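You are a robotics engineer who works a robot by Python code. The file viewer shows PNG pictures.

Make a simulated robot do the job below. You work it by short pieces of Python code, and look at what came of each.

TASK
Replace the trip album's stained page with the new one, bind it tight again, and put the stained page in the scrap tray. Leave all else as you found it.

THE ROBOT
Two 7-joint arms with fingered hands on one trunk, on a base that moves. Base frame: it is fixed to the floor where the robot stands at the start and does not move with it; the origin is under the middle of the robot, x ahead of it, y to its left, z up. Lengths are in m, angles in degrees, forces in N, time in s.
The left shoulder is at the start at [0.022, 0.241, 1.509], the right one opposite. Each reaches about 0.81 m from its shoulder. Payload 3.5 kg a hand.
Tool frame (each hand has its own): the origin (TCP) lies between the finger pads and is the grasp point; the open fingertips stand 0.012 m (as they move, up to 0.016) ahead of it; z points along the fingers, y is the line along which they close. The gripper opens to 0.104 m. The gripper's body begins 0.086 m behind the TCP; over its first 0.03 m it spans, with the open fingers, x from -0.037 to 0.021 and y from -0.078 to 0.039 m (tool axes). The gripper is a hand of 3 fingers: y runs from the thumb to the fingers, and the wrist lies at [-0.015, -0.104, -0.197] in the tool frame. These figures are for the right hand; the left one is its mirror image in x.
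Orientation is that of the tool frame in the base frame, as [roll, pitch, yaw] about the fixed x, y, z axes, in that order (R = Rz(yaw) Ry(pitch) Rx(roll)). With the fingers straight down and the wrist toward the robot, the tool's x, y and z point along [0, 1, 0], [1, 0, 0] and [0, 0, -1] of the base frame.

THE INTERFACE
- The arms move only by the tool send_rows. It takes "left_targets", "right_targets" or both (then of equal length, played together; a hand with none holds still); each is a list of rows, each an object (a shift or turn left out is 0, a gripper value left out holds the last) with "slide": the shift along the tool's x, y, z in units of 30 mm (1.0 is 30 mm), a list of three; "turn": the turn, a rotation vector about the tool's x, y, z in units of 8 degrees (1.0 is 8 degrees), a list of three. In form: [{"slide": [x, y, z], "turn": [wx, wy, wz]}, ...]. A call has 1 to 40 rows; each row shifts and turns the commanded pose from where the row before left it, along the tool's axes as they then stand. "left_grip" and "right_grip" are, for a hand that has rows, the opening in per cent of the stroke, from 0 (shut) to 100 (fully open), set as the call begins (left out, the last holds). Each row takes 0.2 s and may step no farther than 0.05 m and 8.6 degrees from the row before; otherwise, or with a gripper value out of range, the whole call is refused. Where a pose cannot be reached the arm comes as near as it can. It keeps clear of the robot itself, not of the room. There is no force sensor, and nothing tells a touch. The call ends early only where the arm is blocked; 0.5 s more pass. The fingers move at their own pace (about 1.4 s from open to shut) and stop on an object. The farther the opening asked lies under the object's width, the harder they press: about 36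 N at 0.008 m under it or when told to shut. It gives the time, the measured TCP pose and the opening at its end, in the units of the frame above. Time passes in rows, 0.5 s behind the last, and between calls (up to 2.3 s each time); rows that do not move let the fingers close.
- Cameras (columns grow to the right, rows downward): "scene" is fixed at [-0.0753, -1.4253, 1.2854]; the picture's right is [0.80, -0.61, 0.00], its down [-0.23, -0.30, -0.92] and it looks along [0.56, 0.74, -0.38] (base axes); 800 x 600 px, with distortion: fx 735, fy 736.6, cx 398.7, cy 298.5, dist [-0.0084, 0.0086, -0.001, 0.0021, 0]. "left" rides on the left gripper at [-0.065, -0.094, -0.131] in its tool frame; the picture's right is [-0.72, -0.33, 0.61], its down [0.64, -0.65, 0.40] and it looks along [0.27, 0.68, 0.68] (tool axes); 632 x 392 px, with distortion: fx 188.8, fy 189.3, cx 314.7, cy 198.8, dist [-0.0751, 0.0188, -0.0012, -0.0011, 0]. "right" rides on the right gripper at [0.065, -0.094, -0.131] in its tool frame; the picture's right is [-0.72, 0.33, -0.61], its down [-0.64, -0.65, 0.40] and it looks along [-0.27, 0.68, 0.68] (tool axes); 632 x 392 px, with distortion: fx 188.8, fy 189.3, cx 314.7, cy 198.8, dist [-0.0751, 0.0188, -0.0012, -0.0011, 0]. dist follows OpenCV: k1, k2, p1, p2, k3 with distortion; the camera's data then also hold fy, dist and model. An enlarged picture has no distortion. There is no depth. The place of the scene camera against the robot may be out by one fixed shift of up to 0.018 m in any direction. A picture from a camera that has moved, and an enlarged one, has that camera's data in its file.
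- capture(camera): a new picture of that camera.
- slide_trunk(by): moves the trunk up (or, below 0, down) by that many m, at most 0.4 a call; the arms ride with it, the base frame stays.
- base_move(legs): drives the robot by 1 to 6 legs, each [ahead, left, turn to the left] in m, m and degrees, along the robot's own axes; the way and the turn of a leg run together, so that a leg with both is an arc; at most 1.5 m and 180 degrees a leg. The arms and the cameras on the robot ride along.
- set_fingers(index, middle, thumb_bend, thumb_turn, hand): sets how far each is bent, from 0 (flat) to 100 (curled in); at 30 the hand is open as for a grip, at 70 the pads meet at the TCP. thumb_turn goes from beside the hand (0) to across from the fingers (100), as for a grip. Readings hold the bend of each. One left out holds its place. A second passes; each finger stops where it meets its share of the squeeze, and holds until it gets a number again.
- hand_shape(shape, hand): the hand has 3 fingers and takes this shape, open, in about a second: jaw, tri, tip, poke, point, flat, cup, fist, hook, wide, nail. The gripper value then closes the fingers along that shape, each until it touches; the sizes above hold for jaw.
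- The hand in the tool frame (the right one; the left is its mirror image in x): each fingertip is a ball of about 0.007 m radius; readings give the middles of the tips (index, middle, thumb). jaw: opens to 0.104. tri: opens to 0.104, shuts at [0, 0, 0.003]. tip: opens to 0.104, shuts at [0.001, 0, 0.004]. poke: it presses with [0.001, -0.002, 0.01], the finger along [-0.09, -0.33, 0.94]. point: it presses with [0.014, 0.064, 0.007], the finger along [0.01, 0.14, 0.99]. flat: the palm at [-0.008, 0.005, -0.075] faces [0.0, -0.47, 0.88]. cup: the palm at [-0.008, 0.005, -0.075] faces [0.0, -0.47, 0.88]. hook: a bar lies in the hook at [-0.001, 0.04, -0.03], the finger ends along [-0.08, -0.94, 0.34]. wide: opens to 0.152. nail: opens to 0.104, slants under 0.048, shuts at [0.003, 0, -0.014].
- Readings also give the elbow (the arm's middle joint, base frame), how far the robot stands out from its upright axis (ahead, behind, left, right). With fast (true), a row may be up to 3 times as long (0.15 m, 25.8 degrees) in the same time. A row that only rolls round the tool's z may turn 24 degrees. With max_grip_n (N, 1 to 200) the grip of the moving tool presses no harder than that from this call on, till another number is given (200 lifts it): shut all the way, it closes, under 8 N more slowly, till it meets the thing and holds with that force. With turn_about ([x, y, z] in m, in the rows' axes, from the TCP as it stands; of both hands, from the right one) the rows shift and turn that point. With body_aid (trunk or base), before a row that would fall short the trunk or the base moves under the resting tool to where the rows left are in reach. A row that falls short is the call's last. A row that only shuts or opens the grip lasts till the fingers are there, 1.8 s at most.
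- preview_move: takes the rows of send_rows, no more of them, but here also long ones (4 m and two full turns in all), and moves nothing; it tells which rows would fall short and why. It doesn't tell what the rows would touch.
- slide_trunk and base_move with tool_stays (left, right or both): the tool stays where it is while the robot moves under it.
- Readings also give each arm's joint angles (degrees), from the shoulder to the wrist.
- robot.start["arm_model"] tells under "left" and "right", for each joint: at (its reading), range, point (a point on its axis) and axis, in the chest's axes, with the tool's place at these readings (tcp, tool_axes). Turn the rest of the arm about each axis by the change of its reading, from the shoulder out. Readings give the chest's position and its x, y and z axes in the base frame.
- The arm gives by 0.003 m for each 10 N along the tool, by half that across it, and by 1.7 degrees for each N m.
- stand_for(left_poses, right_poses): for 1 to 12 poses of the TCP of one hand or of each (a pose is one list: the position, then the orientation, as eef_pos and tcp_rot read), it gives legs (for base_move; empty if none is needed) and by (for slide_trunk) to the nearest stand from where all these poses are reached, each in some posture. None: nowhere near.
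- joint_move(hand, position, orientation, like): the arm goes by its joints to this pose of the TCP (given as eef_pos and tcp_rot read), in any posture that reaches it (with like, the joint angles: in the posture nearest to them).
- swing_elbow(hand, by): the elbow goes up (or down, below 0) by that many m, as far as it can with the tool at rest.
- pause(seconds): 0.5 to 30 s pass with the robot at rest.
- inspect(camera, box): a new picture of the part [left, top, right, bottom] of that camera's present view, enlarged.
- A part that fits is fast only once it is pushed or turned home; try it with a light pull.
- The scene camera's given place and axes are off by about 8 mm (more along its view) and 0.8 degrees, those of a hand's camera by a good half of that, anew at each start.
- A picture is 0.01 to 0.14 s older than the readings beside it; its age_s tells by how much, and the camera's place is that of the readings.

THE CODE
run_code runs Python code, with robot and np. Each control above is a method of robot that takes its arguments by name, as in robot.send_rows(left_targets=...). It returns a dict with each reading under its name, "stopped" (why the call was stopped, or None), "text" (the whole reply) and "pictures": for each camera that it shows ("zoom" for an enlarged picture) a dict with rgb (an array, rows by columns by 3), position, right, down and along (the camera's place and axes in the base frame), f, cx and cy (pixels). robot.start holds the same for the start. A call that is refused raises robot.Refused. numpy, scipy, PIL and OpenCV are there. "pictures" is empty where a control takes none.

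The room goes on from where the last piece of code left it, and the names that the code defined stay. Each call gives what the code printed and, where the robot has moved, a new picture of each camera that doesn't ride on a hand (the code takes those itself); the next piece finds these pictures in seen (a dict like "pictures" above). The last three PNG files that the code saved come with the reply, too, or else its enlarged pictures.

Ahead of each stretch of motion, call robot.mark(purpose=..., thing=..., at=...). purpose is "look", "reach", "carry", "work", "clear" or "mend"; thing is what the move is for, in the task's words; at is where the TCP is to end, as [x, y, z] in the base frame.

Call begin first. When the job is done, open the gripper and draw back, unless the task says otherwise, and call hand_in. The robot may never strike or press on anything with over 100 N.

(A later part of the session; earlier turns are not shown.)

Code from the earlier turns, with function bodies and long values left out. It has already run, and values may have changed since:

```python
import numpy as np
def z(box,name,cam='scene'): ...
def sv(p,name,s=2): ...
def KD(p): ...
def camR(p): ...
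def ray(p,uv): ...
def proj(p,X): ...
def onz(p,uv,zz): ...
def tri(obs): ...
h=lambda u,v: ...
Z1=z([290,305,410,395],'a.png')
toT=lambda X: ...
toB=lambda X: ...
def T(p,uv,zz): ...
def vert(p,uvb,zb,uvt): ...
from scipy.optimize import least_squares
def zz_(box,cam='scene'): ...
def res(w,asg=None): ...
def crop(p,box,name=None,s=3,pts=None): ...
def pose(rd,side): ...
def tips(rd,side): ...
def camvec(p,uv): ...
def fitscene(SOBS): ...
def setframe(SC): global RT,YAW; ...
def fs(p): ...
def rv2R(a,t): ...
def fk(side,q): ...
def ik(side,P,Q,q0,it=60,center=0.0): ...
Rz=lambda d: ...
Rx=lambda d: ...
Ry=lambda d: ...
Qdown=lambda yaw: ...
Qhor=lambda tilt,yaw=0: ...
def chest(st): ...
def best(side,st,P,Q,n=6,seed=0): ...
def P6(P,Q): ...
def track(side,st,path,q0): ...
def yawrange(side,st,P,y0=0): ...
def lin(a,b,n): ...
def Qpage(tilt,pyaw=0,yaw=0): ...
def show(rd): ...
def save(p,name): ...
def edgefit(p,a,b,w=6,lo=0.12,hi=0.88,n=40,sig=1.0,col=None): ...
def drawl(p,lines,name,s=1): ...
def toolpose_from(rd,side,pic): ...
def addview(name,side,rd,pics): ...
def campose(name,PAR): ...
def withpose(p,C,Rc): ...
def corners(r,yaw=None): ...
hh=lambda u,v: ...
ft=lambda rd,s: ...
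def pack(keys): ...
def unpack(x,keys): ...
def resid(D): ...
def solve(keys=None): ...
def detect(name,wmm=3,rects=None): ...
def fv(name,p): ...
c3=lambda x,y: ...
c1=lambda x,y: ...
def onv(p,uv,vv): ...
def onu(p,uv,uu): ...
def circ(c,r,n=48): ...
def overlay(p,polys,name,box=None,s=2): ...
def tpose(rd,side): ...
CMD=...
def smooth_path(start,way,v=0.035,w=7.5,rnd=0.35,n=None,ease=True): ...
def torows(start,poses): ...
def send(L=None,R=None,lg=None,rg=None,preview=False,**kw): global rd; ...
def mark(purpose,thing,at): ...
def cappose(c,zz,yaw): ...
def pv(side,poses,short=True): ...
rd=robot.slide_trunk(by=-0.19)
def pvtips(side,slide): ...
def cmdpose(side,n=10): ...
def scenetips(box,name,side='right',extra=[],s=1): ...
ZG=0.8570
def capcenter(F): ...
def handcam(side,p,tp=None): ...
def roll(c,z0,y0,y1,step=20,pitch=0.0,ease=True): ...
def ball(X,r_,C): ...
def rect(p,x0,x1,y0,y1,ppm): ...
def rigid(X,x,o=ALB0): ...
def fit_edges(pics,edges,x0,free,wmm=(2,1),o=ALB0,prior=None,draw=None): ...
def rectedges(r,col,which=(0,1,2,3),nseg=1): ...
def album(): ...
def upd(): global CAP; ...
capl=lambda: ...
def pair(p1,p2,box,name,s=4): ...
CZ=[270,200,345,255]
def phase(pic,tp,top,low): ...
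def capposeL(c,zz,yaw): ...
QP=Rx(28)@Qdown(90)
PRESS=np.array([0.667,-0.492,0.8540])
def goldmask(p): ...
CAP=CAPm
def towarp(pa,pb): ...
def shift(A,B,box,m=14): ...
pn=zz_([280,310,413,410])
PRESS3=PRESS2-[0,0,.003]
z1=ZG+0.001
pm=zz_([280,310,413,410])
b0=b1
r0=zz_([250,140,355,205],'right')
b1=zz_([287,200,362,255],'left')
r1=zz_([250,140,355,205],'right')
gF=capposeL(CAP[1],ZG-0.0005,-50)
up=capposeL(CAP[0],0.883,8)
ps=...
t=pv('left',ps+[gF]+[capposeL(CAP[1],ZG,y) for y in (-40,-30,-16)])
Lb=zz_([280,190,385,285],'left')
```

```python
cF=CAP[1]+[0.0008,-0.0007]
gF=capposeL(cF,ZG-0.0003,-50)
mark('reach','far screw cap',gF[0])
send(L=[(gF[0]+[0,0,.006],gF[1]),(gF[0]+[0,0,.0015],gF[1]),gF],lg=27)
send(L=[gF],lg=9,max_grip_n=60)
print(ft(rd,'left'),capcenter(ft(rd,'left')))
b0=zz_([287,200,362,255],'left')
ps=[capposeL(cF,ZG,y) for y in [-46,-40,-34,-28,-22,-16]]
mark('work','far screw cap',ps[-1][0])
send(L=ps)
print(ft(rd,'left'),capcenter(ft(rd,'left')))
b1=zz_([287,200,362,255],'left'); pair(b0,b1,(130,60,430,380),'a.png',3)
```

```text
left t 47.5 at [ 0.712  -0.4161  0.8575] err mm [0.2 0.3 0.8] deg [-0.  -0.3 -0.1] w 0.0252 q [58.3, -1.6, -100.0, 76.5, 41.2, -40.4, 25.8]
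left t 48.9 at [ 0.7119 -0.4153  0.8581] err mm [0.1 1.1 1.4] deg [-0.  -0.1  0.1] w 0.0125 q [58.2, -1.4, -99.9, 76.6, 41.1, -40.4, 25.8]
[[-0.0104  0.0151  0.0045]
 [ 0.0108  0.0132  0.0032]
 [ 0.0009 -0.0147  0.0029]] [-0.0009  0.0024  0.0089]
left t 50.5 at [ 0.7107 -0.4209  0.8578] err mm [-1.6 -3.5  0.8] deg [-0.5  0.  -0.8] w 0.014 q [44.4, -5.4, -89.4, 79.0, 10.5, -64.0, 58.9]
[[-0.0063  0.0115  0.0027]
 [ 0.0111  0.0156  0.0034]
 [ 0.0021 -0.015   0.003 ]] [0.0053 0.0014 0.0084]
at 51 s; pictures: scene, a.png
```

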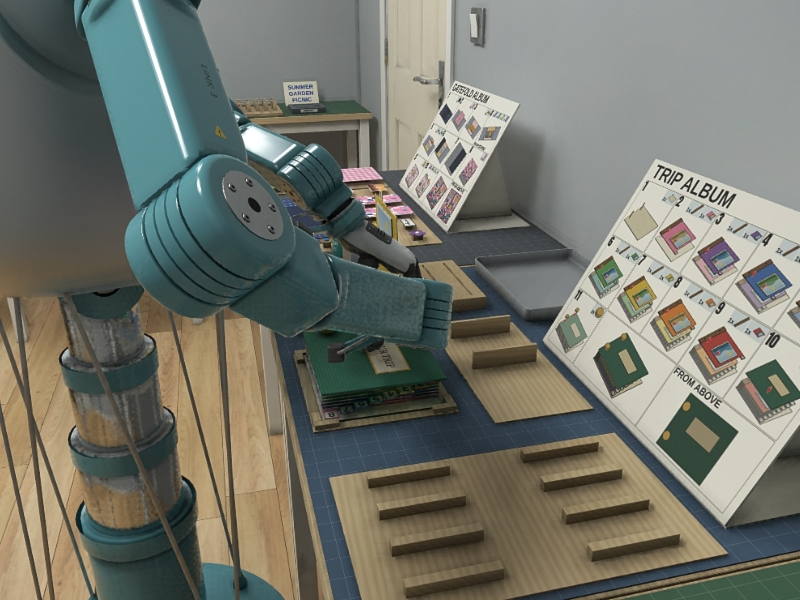

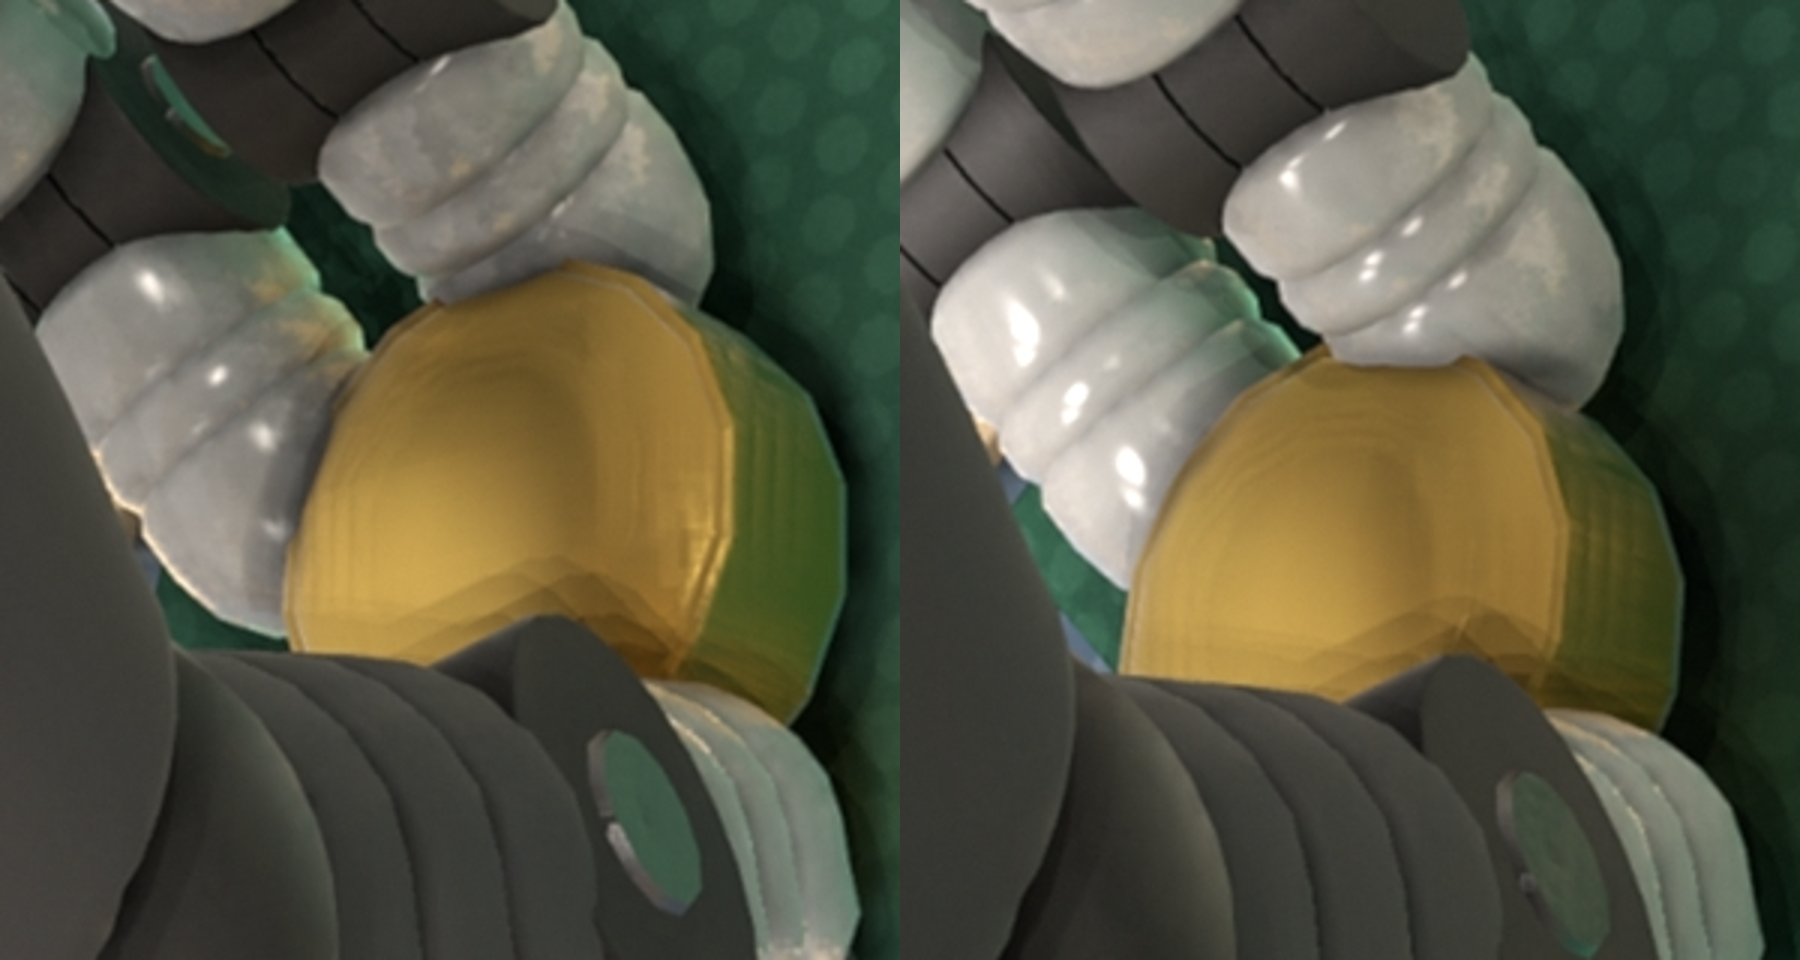

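```python
def phaseL(pic,tp,top,low,ext):
    q=handcam('left',pic,tp); cv=lambda x,y:(130+(x+.5)/3-.5,60+(y+.5)/3-.5)
    X=np.array([T(q,cv(*v),0.8570)[:2] for v in top]); Y=np.array([T(q,cv(*v),0.8489)[:2] for v in low]); E=np.array([T(q,cv(*v),0.8570)[:2] for v in ext])
    s=least_squares(lambda c:np.linalg.norm(np.r_[X,E]-c[:2],axis=1)-.0125,[*np.r_[X,E].mean(0)]).x
    an=np.degrees(np.arctan2(*(np.r_[X,Y]-s[:2]).T[::-1])); print(s,(an%22.5).round(1),'mean',(np.degrees(np.angle(np.exp(1j*np.radians(an*16)).mean()))/16%22.5).round(1))
phaseL(b0,capposeL(cF,ZG,-50),[(695,330),(732,425),(731,540),(700,650)],[(812,395),(846,485),(845,590),(815,695)],[(285,590),(300,500),(345,385),(425,305),(570,262)])
phaseL(b1,capposeL(cF,ZG,-16),[(645,425),(668,527),(660,640)],[(752,490),(782,580),(778,690)],[(222,670),(232,570),(275,470),(345,395),(425,347)])
```

```text
[ 0.7141 -0.4188] [ 2.7  1.6  0.2  0.6 20.7 21.7  0.6  2.2] mean 0.7
[ 0.7158 -0.4136] [7.9 7.5 7.2 4.9 6.4 7.3] mean 6.9
at 51 s; pictures: none, as the robot has not moved
```

```python
Lw=(np.array([0.575,-0.135,0.93]),Qdown(-45))
cur=CMD['left']
pL=[cur]*2+smooth_path(cur,[(cur[0]+[-.002,0,.03],cur[1]),((0.66,-0.36,0.905),Qdown(-28)),Lw],v=.035,rnd=.5)
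OFF=np.array([-0.0012,0.001,0])
curR=CMD['right']
pR=[curR]*3+smooth_path(curR,[(PRESS+[0,0,.03],QP)],n=4)
mark('clear','far screw cap',Lw[0])
send(L=pL[:9],R=pR,lg=34)
pR=smooth_path(CMD['right'],[cappose(CAP[0],0.888,30)],v=.02,w=8)
r=send(L=pL[9:],R=pR,preview=True); assert 'fall short' not in r['text']
mark('reach','near screw cap',cappose(CAP[0],0.888,30)[0])
send(L=pL[9:],R=pR,rg=34)
s0=zz_([290,305,410,395]); overlay(fs(s0),capl(),'a.png',(100,0,800,260),2)
a=zz_([260,190,365,300],'right'); overlay(handcam('right',a),capl(),'b.png'); sv(zz_([320,45,425,120],'left'),'c.png')
```

```text
left t 53.7 at [ 0.6251 -0.2692  0.9164] err mm [ 0.2 -2.   1.1] deg [-0.2 -0.3 -0.2] w 0.035 q [52.1, 32.6, -91.2, 121.1, 23.9, -58.8, 43.0]
right t 53.7 at [ 0.6675 -0.494   0.8868] err mm [ 0.5 -2.   2.8] deg [-0.2  0.4  0. ] w 0.0 q [-15.0, 57.0, -20.1, 105.1, 123.7, -41.1, -98.5]
every row is in reach
left fingertips at the last pose, as now bent (base frame): [[0.477, -0.38, 0.926], [0.492, -0.373, 0.926], [0.464, -0.33, 0.927]]
right fingertips at the last pose, as now bent (base frame): [[0.406, -0.621, 0.884], [0.407, -0.639, 0.887], [0.404, -0.63, 0.889]]
left t 56.5 at [ 0.5767 -0.1365  0.9312] err mm [ 1.7 -1.5  1.2] deg [-0.2 -0.2  0. ] w 0.035 q [62.4, 61.3, -98.9, 127.9, 44.8, -35.9, 16.1]
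right t 56.5 at [ 0.6221 -0.4152  0.8884] err mm [ 0.7 -0.2  0.4] deg [-0.2  0.1 -0.2] w 0.0342 q [-26.7, 8.7, -22.6, 135.3, -11.6, -68.5, 12.1]
at 56 s; pictures: scene, a.png, b.png, c.png
```

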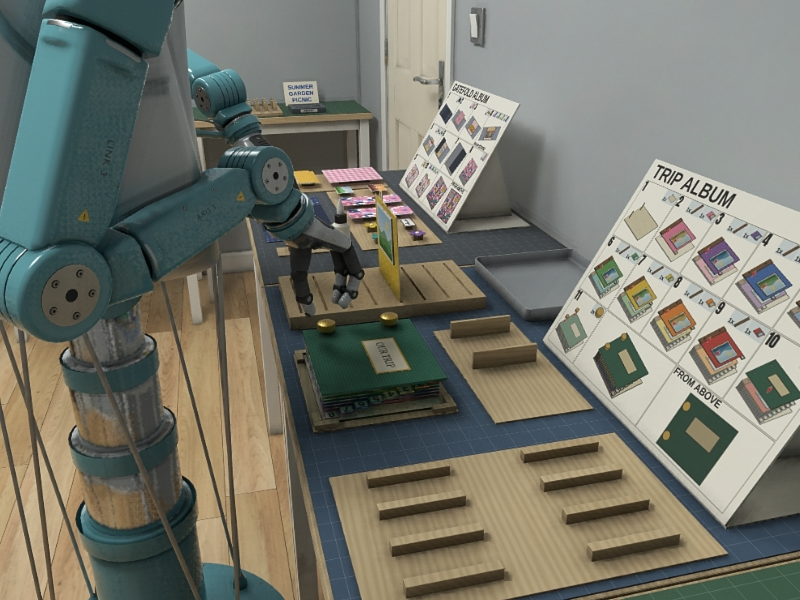

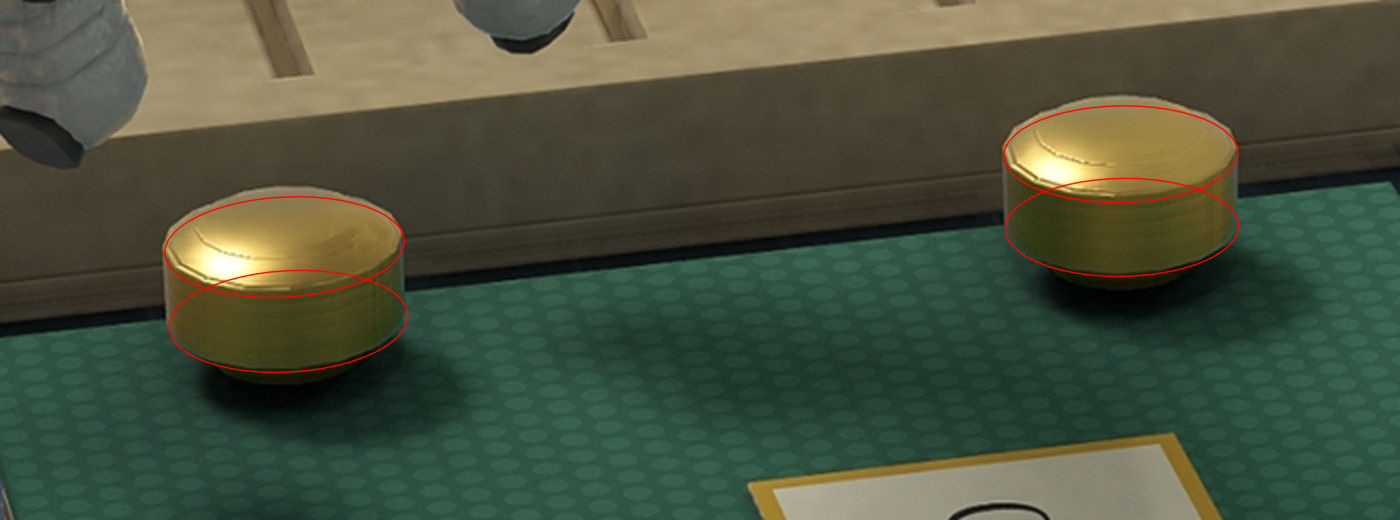

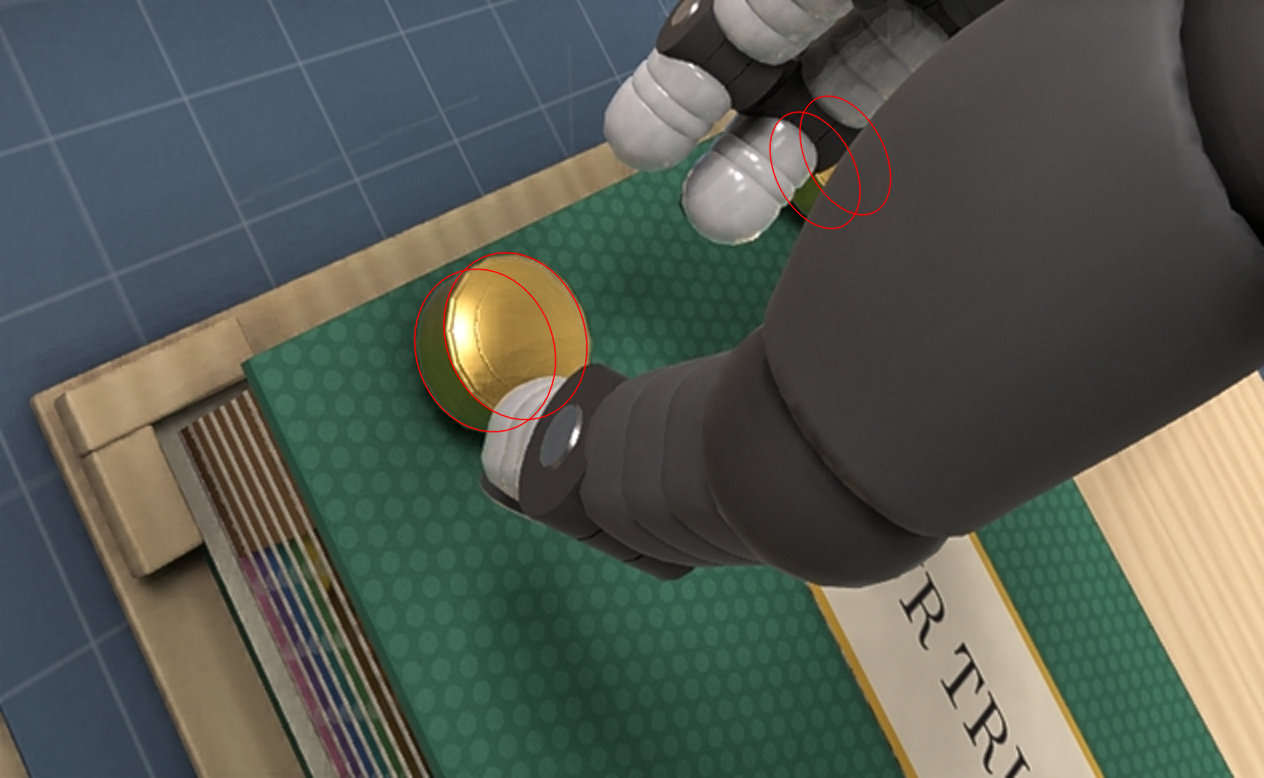

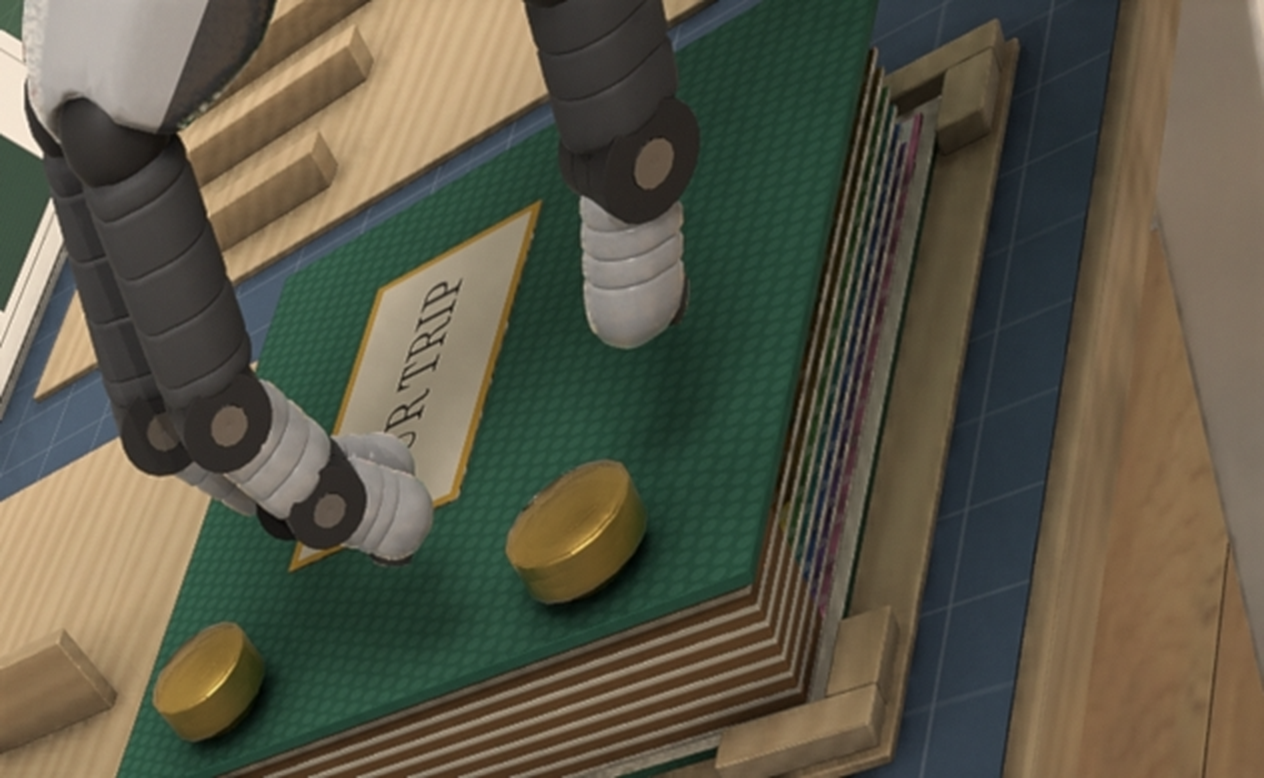

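```python
g=cappose(CAP[0],ZG,30)
mark('reach','near screw cap',g[0])
send(R=smooth_path(CMD['right'],[g],v=.014),rg=29)
send(R=[g],rg=15,max_grip_n=40)
print(ft(rd,'right'),capcenter(ft(rd,'right')))
a0=zz_(CZ,'right')
ps=roll(CAP[0],ZG,30,244,step=18,pitch=0.0015)
mark('work','near screw cap',ps[-1][0])
send(R=ps)
print(ft(rd,'right'),capcenter(ft(rd,'right')))
a=zz_(CZ,'right'); pair(a0,a,(200,60,500,380),'a.png',3); s1=zz_([290,305,410,395]); pair(s0,s1,(140,60,360,230),'b.png'); sv(zz_([320,45,425,120],'left'),'c.png')
print(shift(s0['rgb'],s1['rgb'],(600,40,720,150)))
```

```text
right t 57.8 at [ 0.6209 -0.4135  0.8574] err mm [-0.4  1.4  0.4] deg [-0.1  0.2 -0.2] w 0.0302 q [-25.9, 11.6, -24.3, 129.1, -12.5, -62.7, 17.0]
right t 59.2 at [ 0.6206 -0.4128  0.8569] err mm [-0.8  2.2 -0.1] deg [-0.1  0.3 -0.1] w 0.0188 q [-26.0, 11.7, -24.3, 129.0, -12.3, -62.5, 17.0]
[[ 0.0057  0.0127  0.0034]
 [-0.011   0.0152  0.0033]
 [ 0.0008 -0.0158  0.0016]] [-0.0047  0.0006  0.009 ]
right t 62.3 at [ 0.6259 -0.4167  0.8581] err mm [ 1.6 -1.6  0.2] deg [-0.4  0.2 -0.4] w 0.0181 q [60.8, 17.7, -102.0, 93.5, 79.5, -101.9, -141.5]
[[ 0.0061  0.0134  0.0039]
 [-0.0105  0.0167  0.0032]
 [-0.0007 -0.0152  0.0018]] [-0.0049  0.0017  0.0091]
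[-0.05  0.02  0.88]
at 62 s; pictures: scene, a.png, b.png, c.png
```

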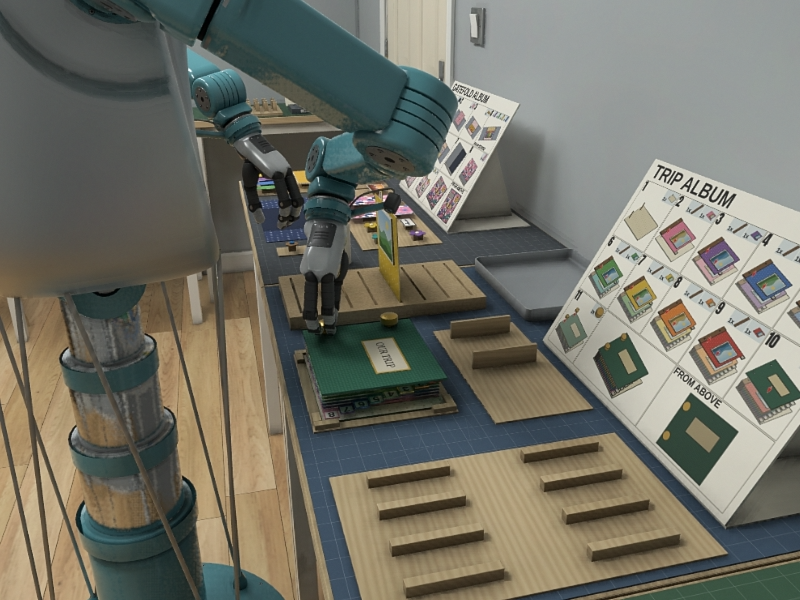

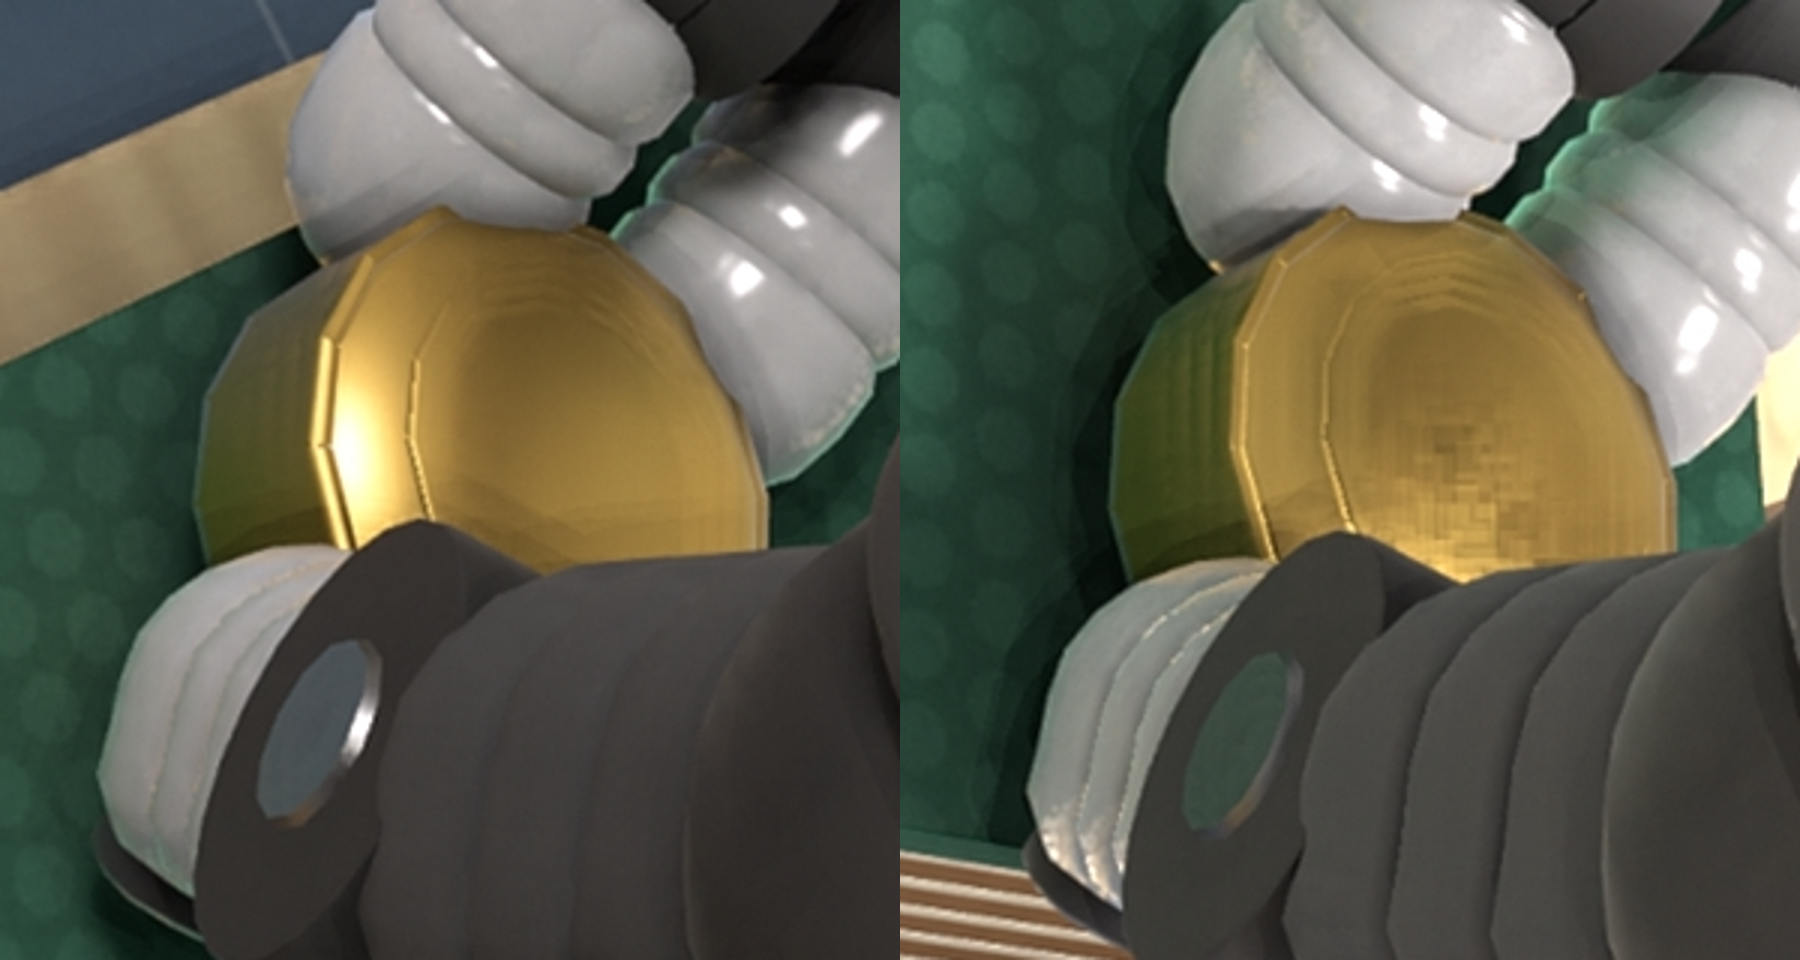

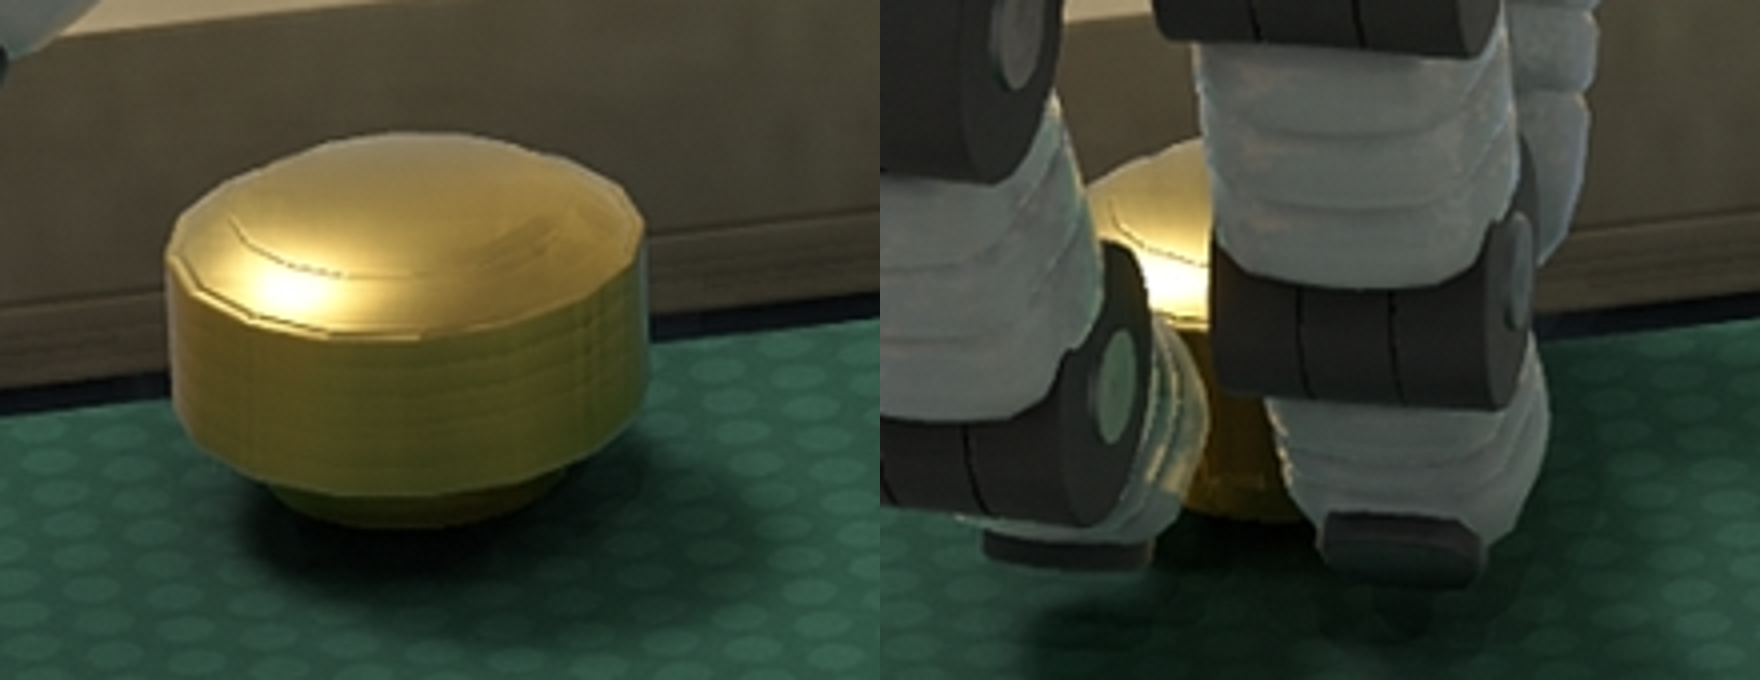

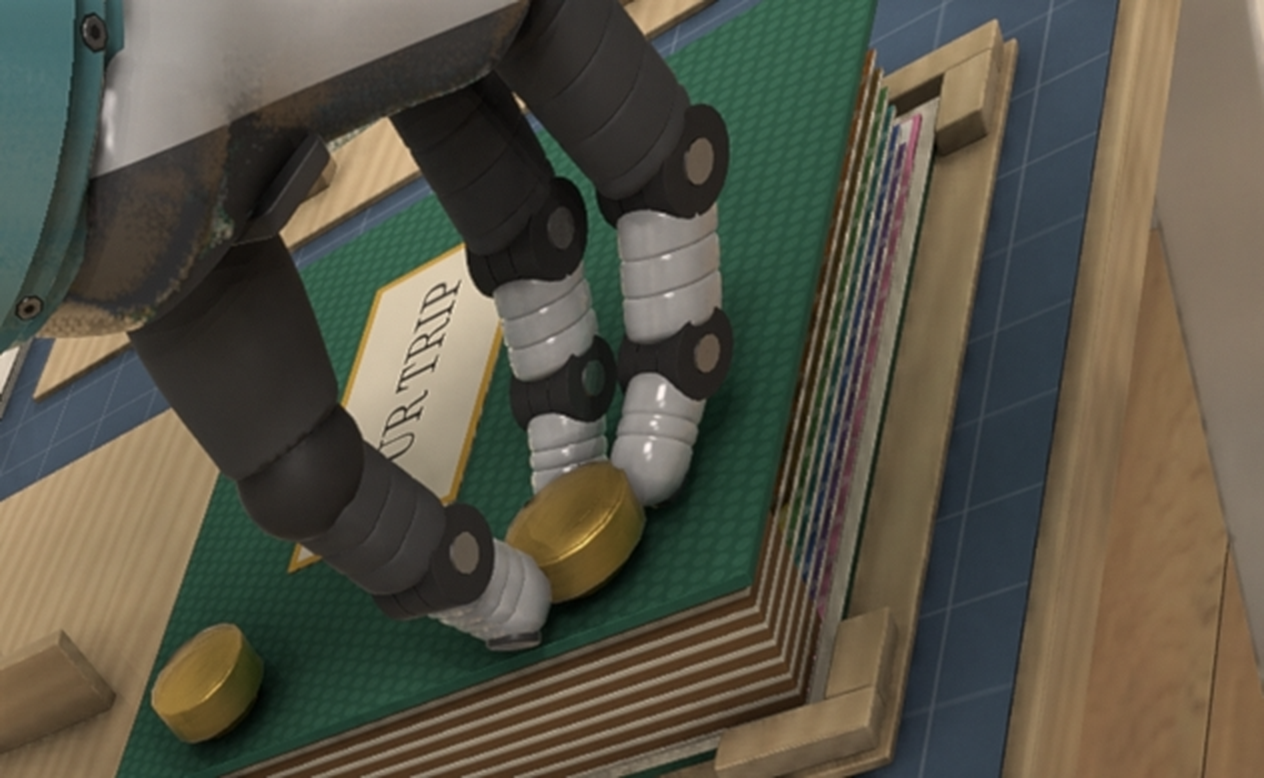

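```python
LB=[320,45,425,120]; l0=zz_(LB,'left')
cur=CMD['right']
mark('work','near screw cap',cur[0]+[0,0,.0025])
send(R=[(cur[0]+[0,0,d],cur[1]) for d in (.0012,.0025)])
s2=zz_([290,305,410,395]); l1=zz_(LB,'left')
print('cap',shift(l0['rgb'],l1['rgb'],(262,240,320,295)),'stack',shift(l0['rgb'],l1['rgb'],(340,285,410,350)),'jig',shift(l0['rgb'],l1['rgb'],(400,300,460,380)))
pair(s1,s2,(140,60,360,230),'a.png'); pair(l0,l1,(220,200,460,389),'b.png')
```

```text
right t 63.3 at [ 0.625  -0.4165  0.8601] err mm [ 0.7 -1.4 -0.3] deg [-0.4  0.2 -0.4] w 0.0168 q [63.4, 17.1, -105.3, 93.8, 82.0, -99.4, -140.9]
cap [ 1.3  -0.77  0.94] stack [ 1.25 -0.58  0.95] jig [ 0.95 -0.23  0.97]
at 63 s; pictures: scene, a.png, b.png
```

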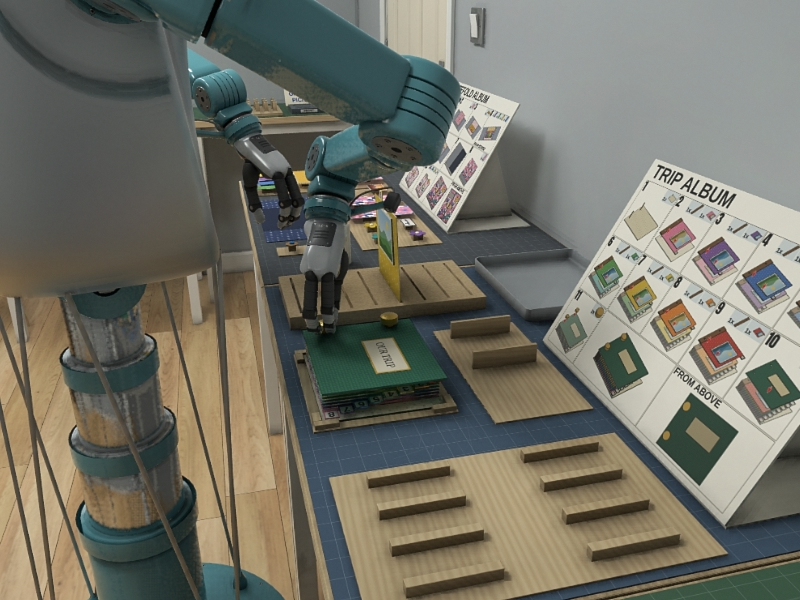

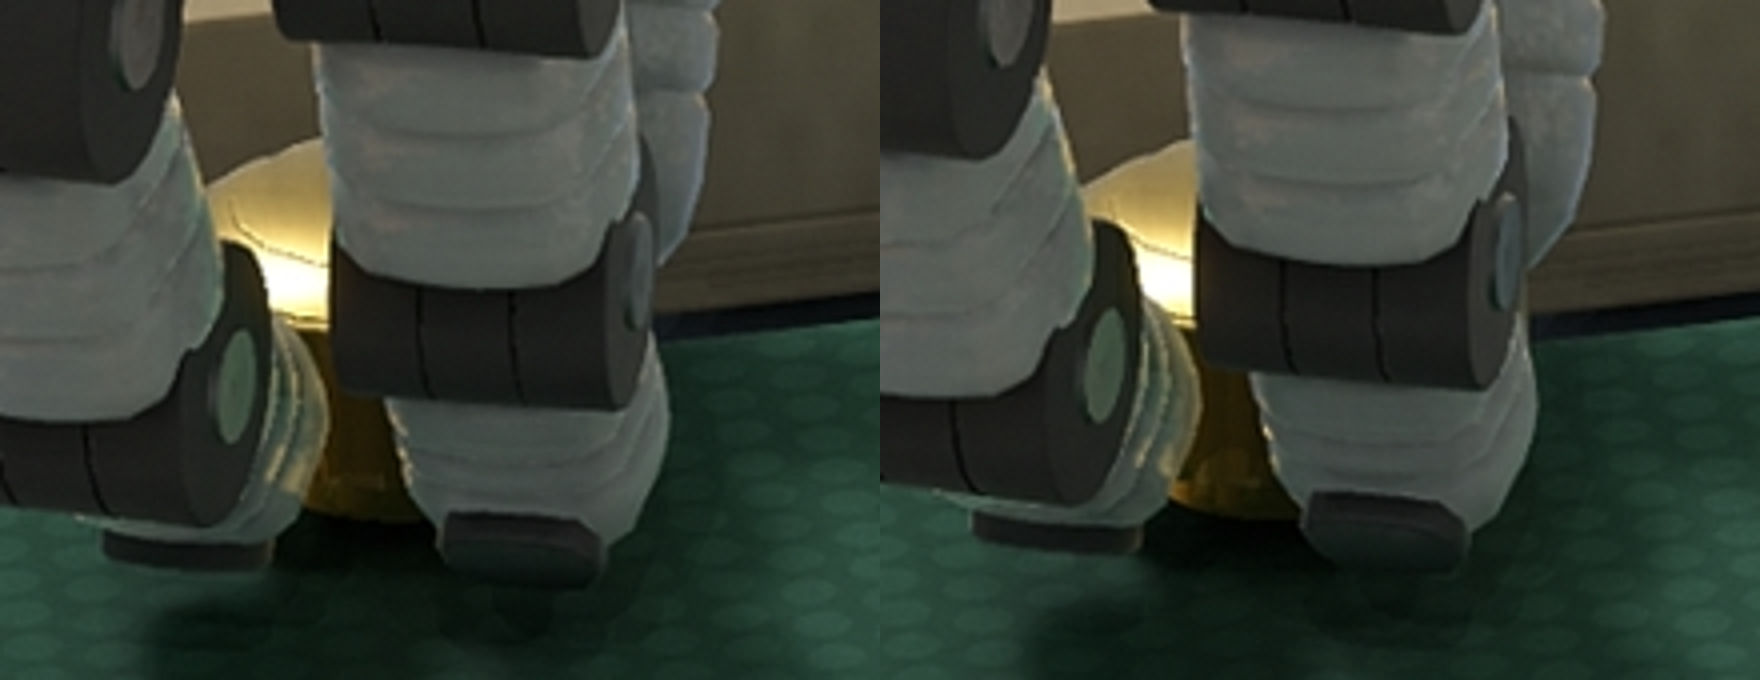

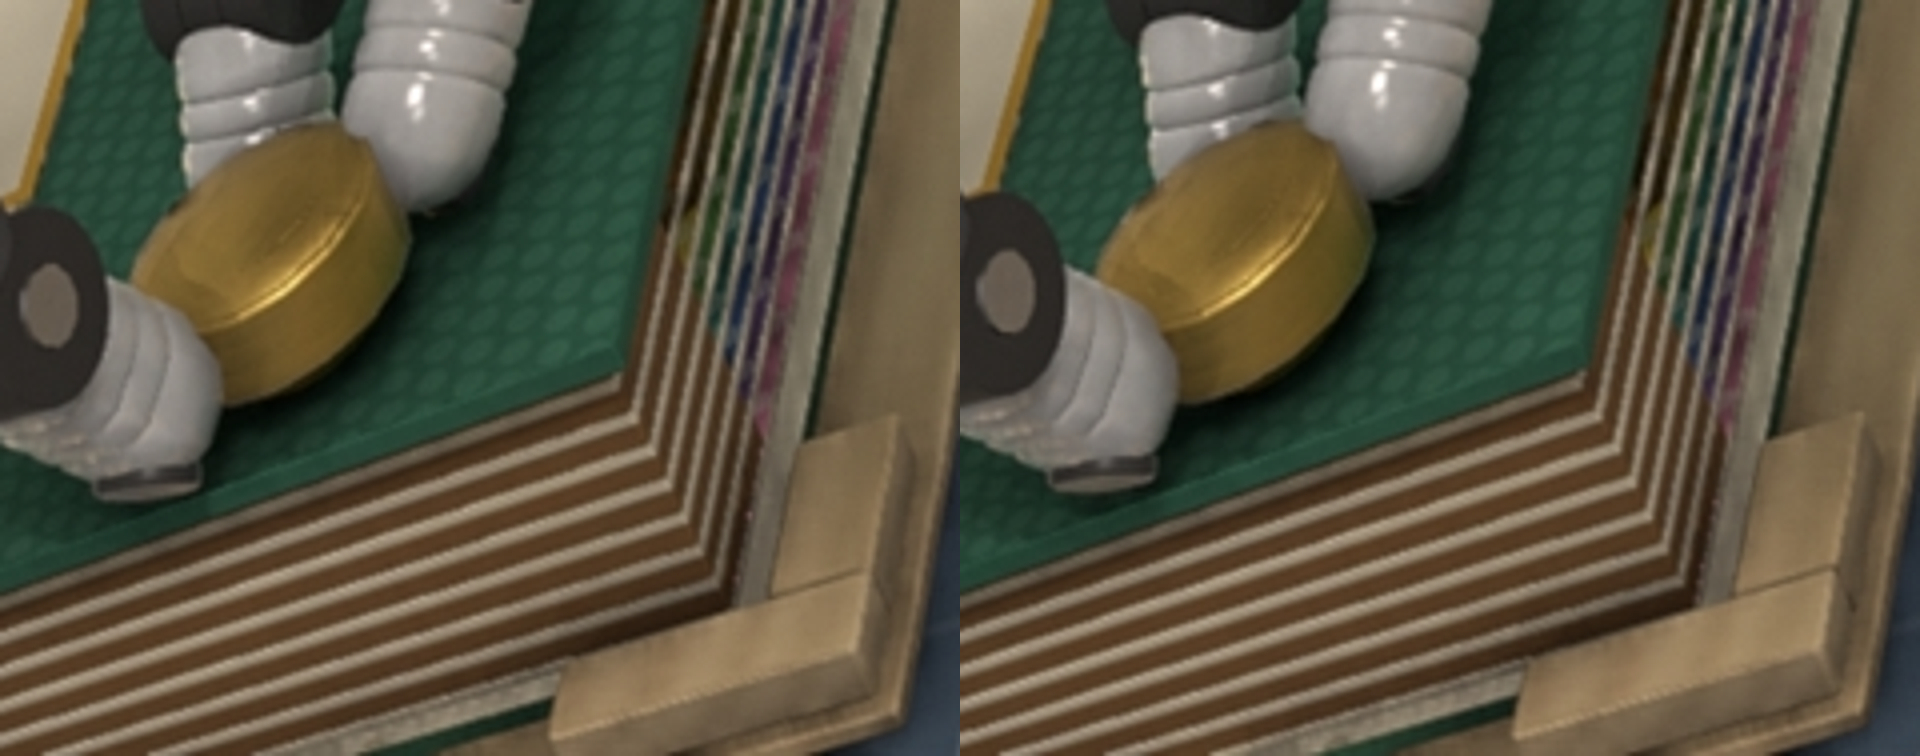

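```python
SB=[290,305,410,395]
def captop(p,ref,i):
    box=[(195,85,290,118),(612,40,705,72)][i]
    return shift(ref['rgb'],p['rgb'],box,m=16)
def back(i,yfrom,yto,zz,thing,grip=30):
    cur=CMD['right']; ps=roll(CAP[i],zz,yfrom,yto,step=22)
    mark('reach',thing,ps[-1][0]); send(R=[cur]+ps,rg=grip)
def stroke(i,y0,y1,zz,thing,grip=14.5,pitch=0.0008,step=20):
    g=cappose(CAP[i],zz,y0); ps=roll(CAP[i],zz,y0,y1,step=step,pitch=pitch)
    mark('work',thing,ps[-1][0]); send(R=[g],rg=grip); a0=zz_(CZ,'right'); send(R=ps); a1=zz_(CZ,'right')
    print(ft(rd,'right').ravel(),capcenter(ft(rd,'right'))); return a0,a1
OFF=np.array([-0.002,0.001,0])
print(pv('right',roll(CAP[0],ZG,244,26,step=22)))
back(0,244,27,ZG+.0004,'near screw cap')
s2=zz_(SB); print('near',captop(s2,s0,0),'far',captop(s2,s0,1),'vs start',captop(s2,Z1,0),captop(s2,Z1,1))
a0,a1=stroke(0,27,263,ZG+.0004,'near screw cap')
pair(a0,a1,(200,60,500,380),'a.png',3); pair(s0,s2,(140,60,360,230),'b.png'); l2=zz_(LB,'left'); pair(l0,l2,(220,200,460,389),'c.png')
print('cap',shift(l0['rgb'],l2['rgb'],(262,240,320,295)),'stack',shift(l0['rgb'],l2['rgb'],(340,285,410,350)))
```

```text
every row is in reach
Traceback (most recent call last):
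  File "code56", line 15, in <module>
    back(0,244,27,ZG+.0004,'near screw cap')
    ~~~~^^^^^^^^^^^^^^^^^^^^^^^^^^^^^^^^^^^^
  File "code56", line 8, in back
    mark('reach',thing,ps[-1][0]); send(R=[cur]+ps,rg=grip)
                                   ~~~~^^^^^^^^^^^^^^^^^^^^
  File "code24", line 53, in send
    rd=robot.send_rows(**a,**kw)
Refused: row 2 steps farther than a row can; nothing moved
at 63 s; pictures: scene
```

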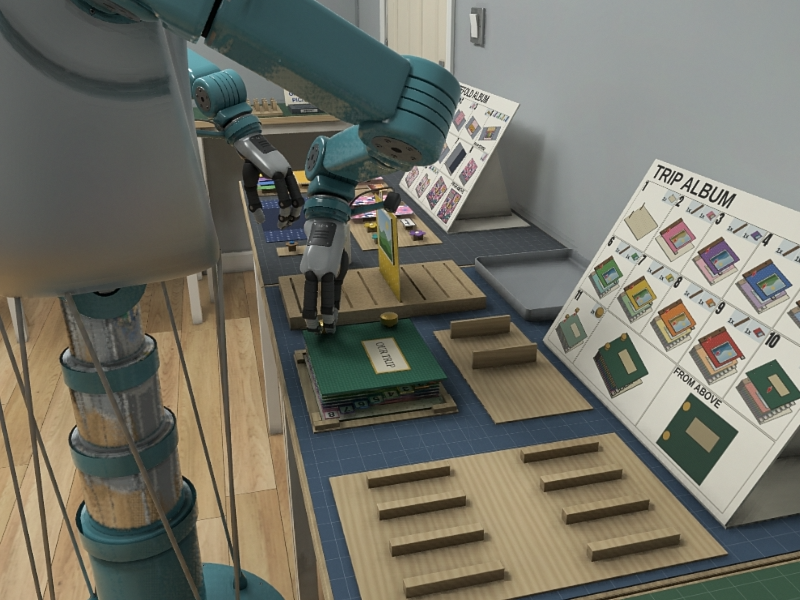

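```python
def back(i,yfrom,yto,zz,thing,grip=30):
    ps=roll(CAP[i],zz,yfrom,yto,step=22)
    mark('reach',thing,ps[-1][0]); send(R=[cappose(CAP[i],zz,yfrom)]+ps,rg=grip)
back(0,244,27,ZG+.0004,'near screw cap')
s2=zz_(SB); print('near',captop(s2,s0,0),'far',captop(s2,s0,1),'vs start',captop(s2,Z1,0),captop(s2,Z1,1))
a0,a1=stroke(0,27,263,ZG+.0004,'near screw cap')
pair(a0,a1,(200,60,500,380),'a.png',3); pair(s0,s2,(140,60,360,230),'b.png'); l2=zz_(LB,'left'); pair(l0,l2,(220,200,460,389),'c.png')
print('cap',shift(l0['rgb'],l2['rgb'],(262,240,320,295)),'stack',shift(l0['rgb'],l2['rgb'],(340,285,410,350)))
```

```text
right t 66.8 at [ 0.6219 -0.4133  0.8585] err mm [0.9 0.9 1.1] deg [-0.2  0.4 -0.3] w 0.0318 q [-7.2, 34.0, -49.0, 129.0, -15.3, -72.1, 52.4]
near [-0.05 -2.08  0.83] far [-0.01 -0.    1.  ] vs start [ 2.02 -3.96  0.82] [ 1.7  -1.45  0.9 ]
right t 68.2 at [ 0.6206 -0.413   0.8589] err mm [-0.4  1.2  1.5] deg [-0.2  0.4 -0.3] w 0.0204 q [-7.4, 33.9, -49.1, 129.0, -15.4, -72.1, 52.4]
right t 71.3 at [ 0.6277 -0.4141  0.8585] err mm [2.8 0.6 0.6] deg [-0.3  0.1 -0.2] w 0.0194 q [67.9, 12.7, -113.7, 97.0, 78.4, -99.2, -150.6]
[ 0.0078  0.0134  0.0034 -0.0108  0.0178  0.003  -0.0022 -0.0137  0.002 ] [-0.0044  0.0033  0.0088]
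cap [ 0.43 -2.75  0.66] stack [-0.03 -1.01  0.99]
at 71 s; pictures: scene, a.png, b.png, c.png
```

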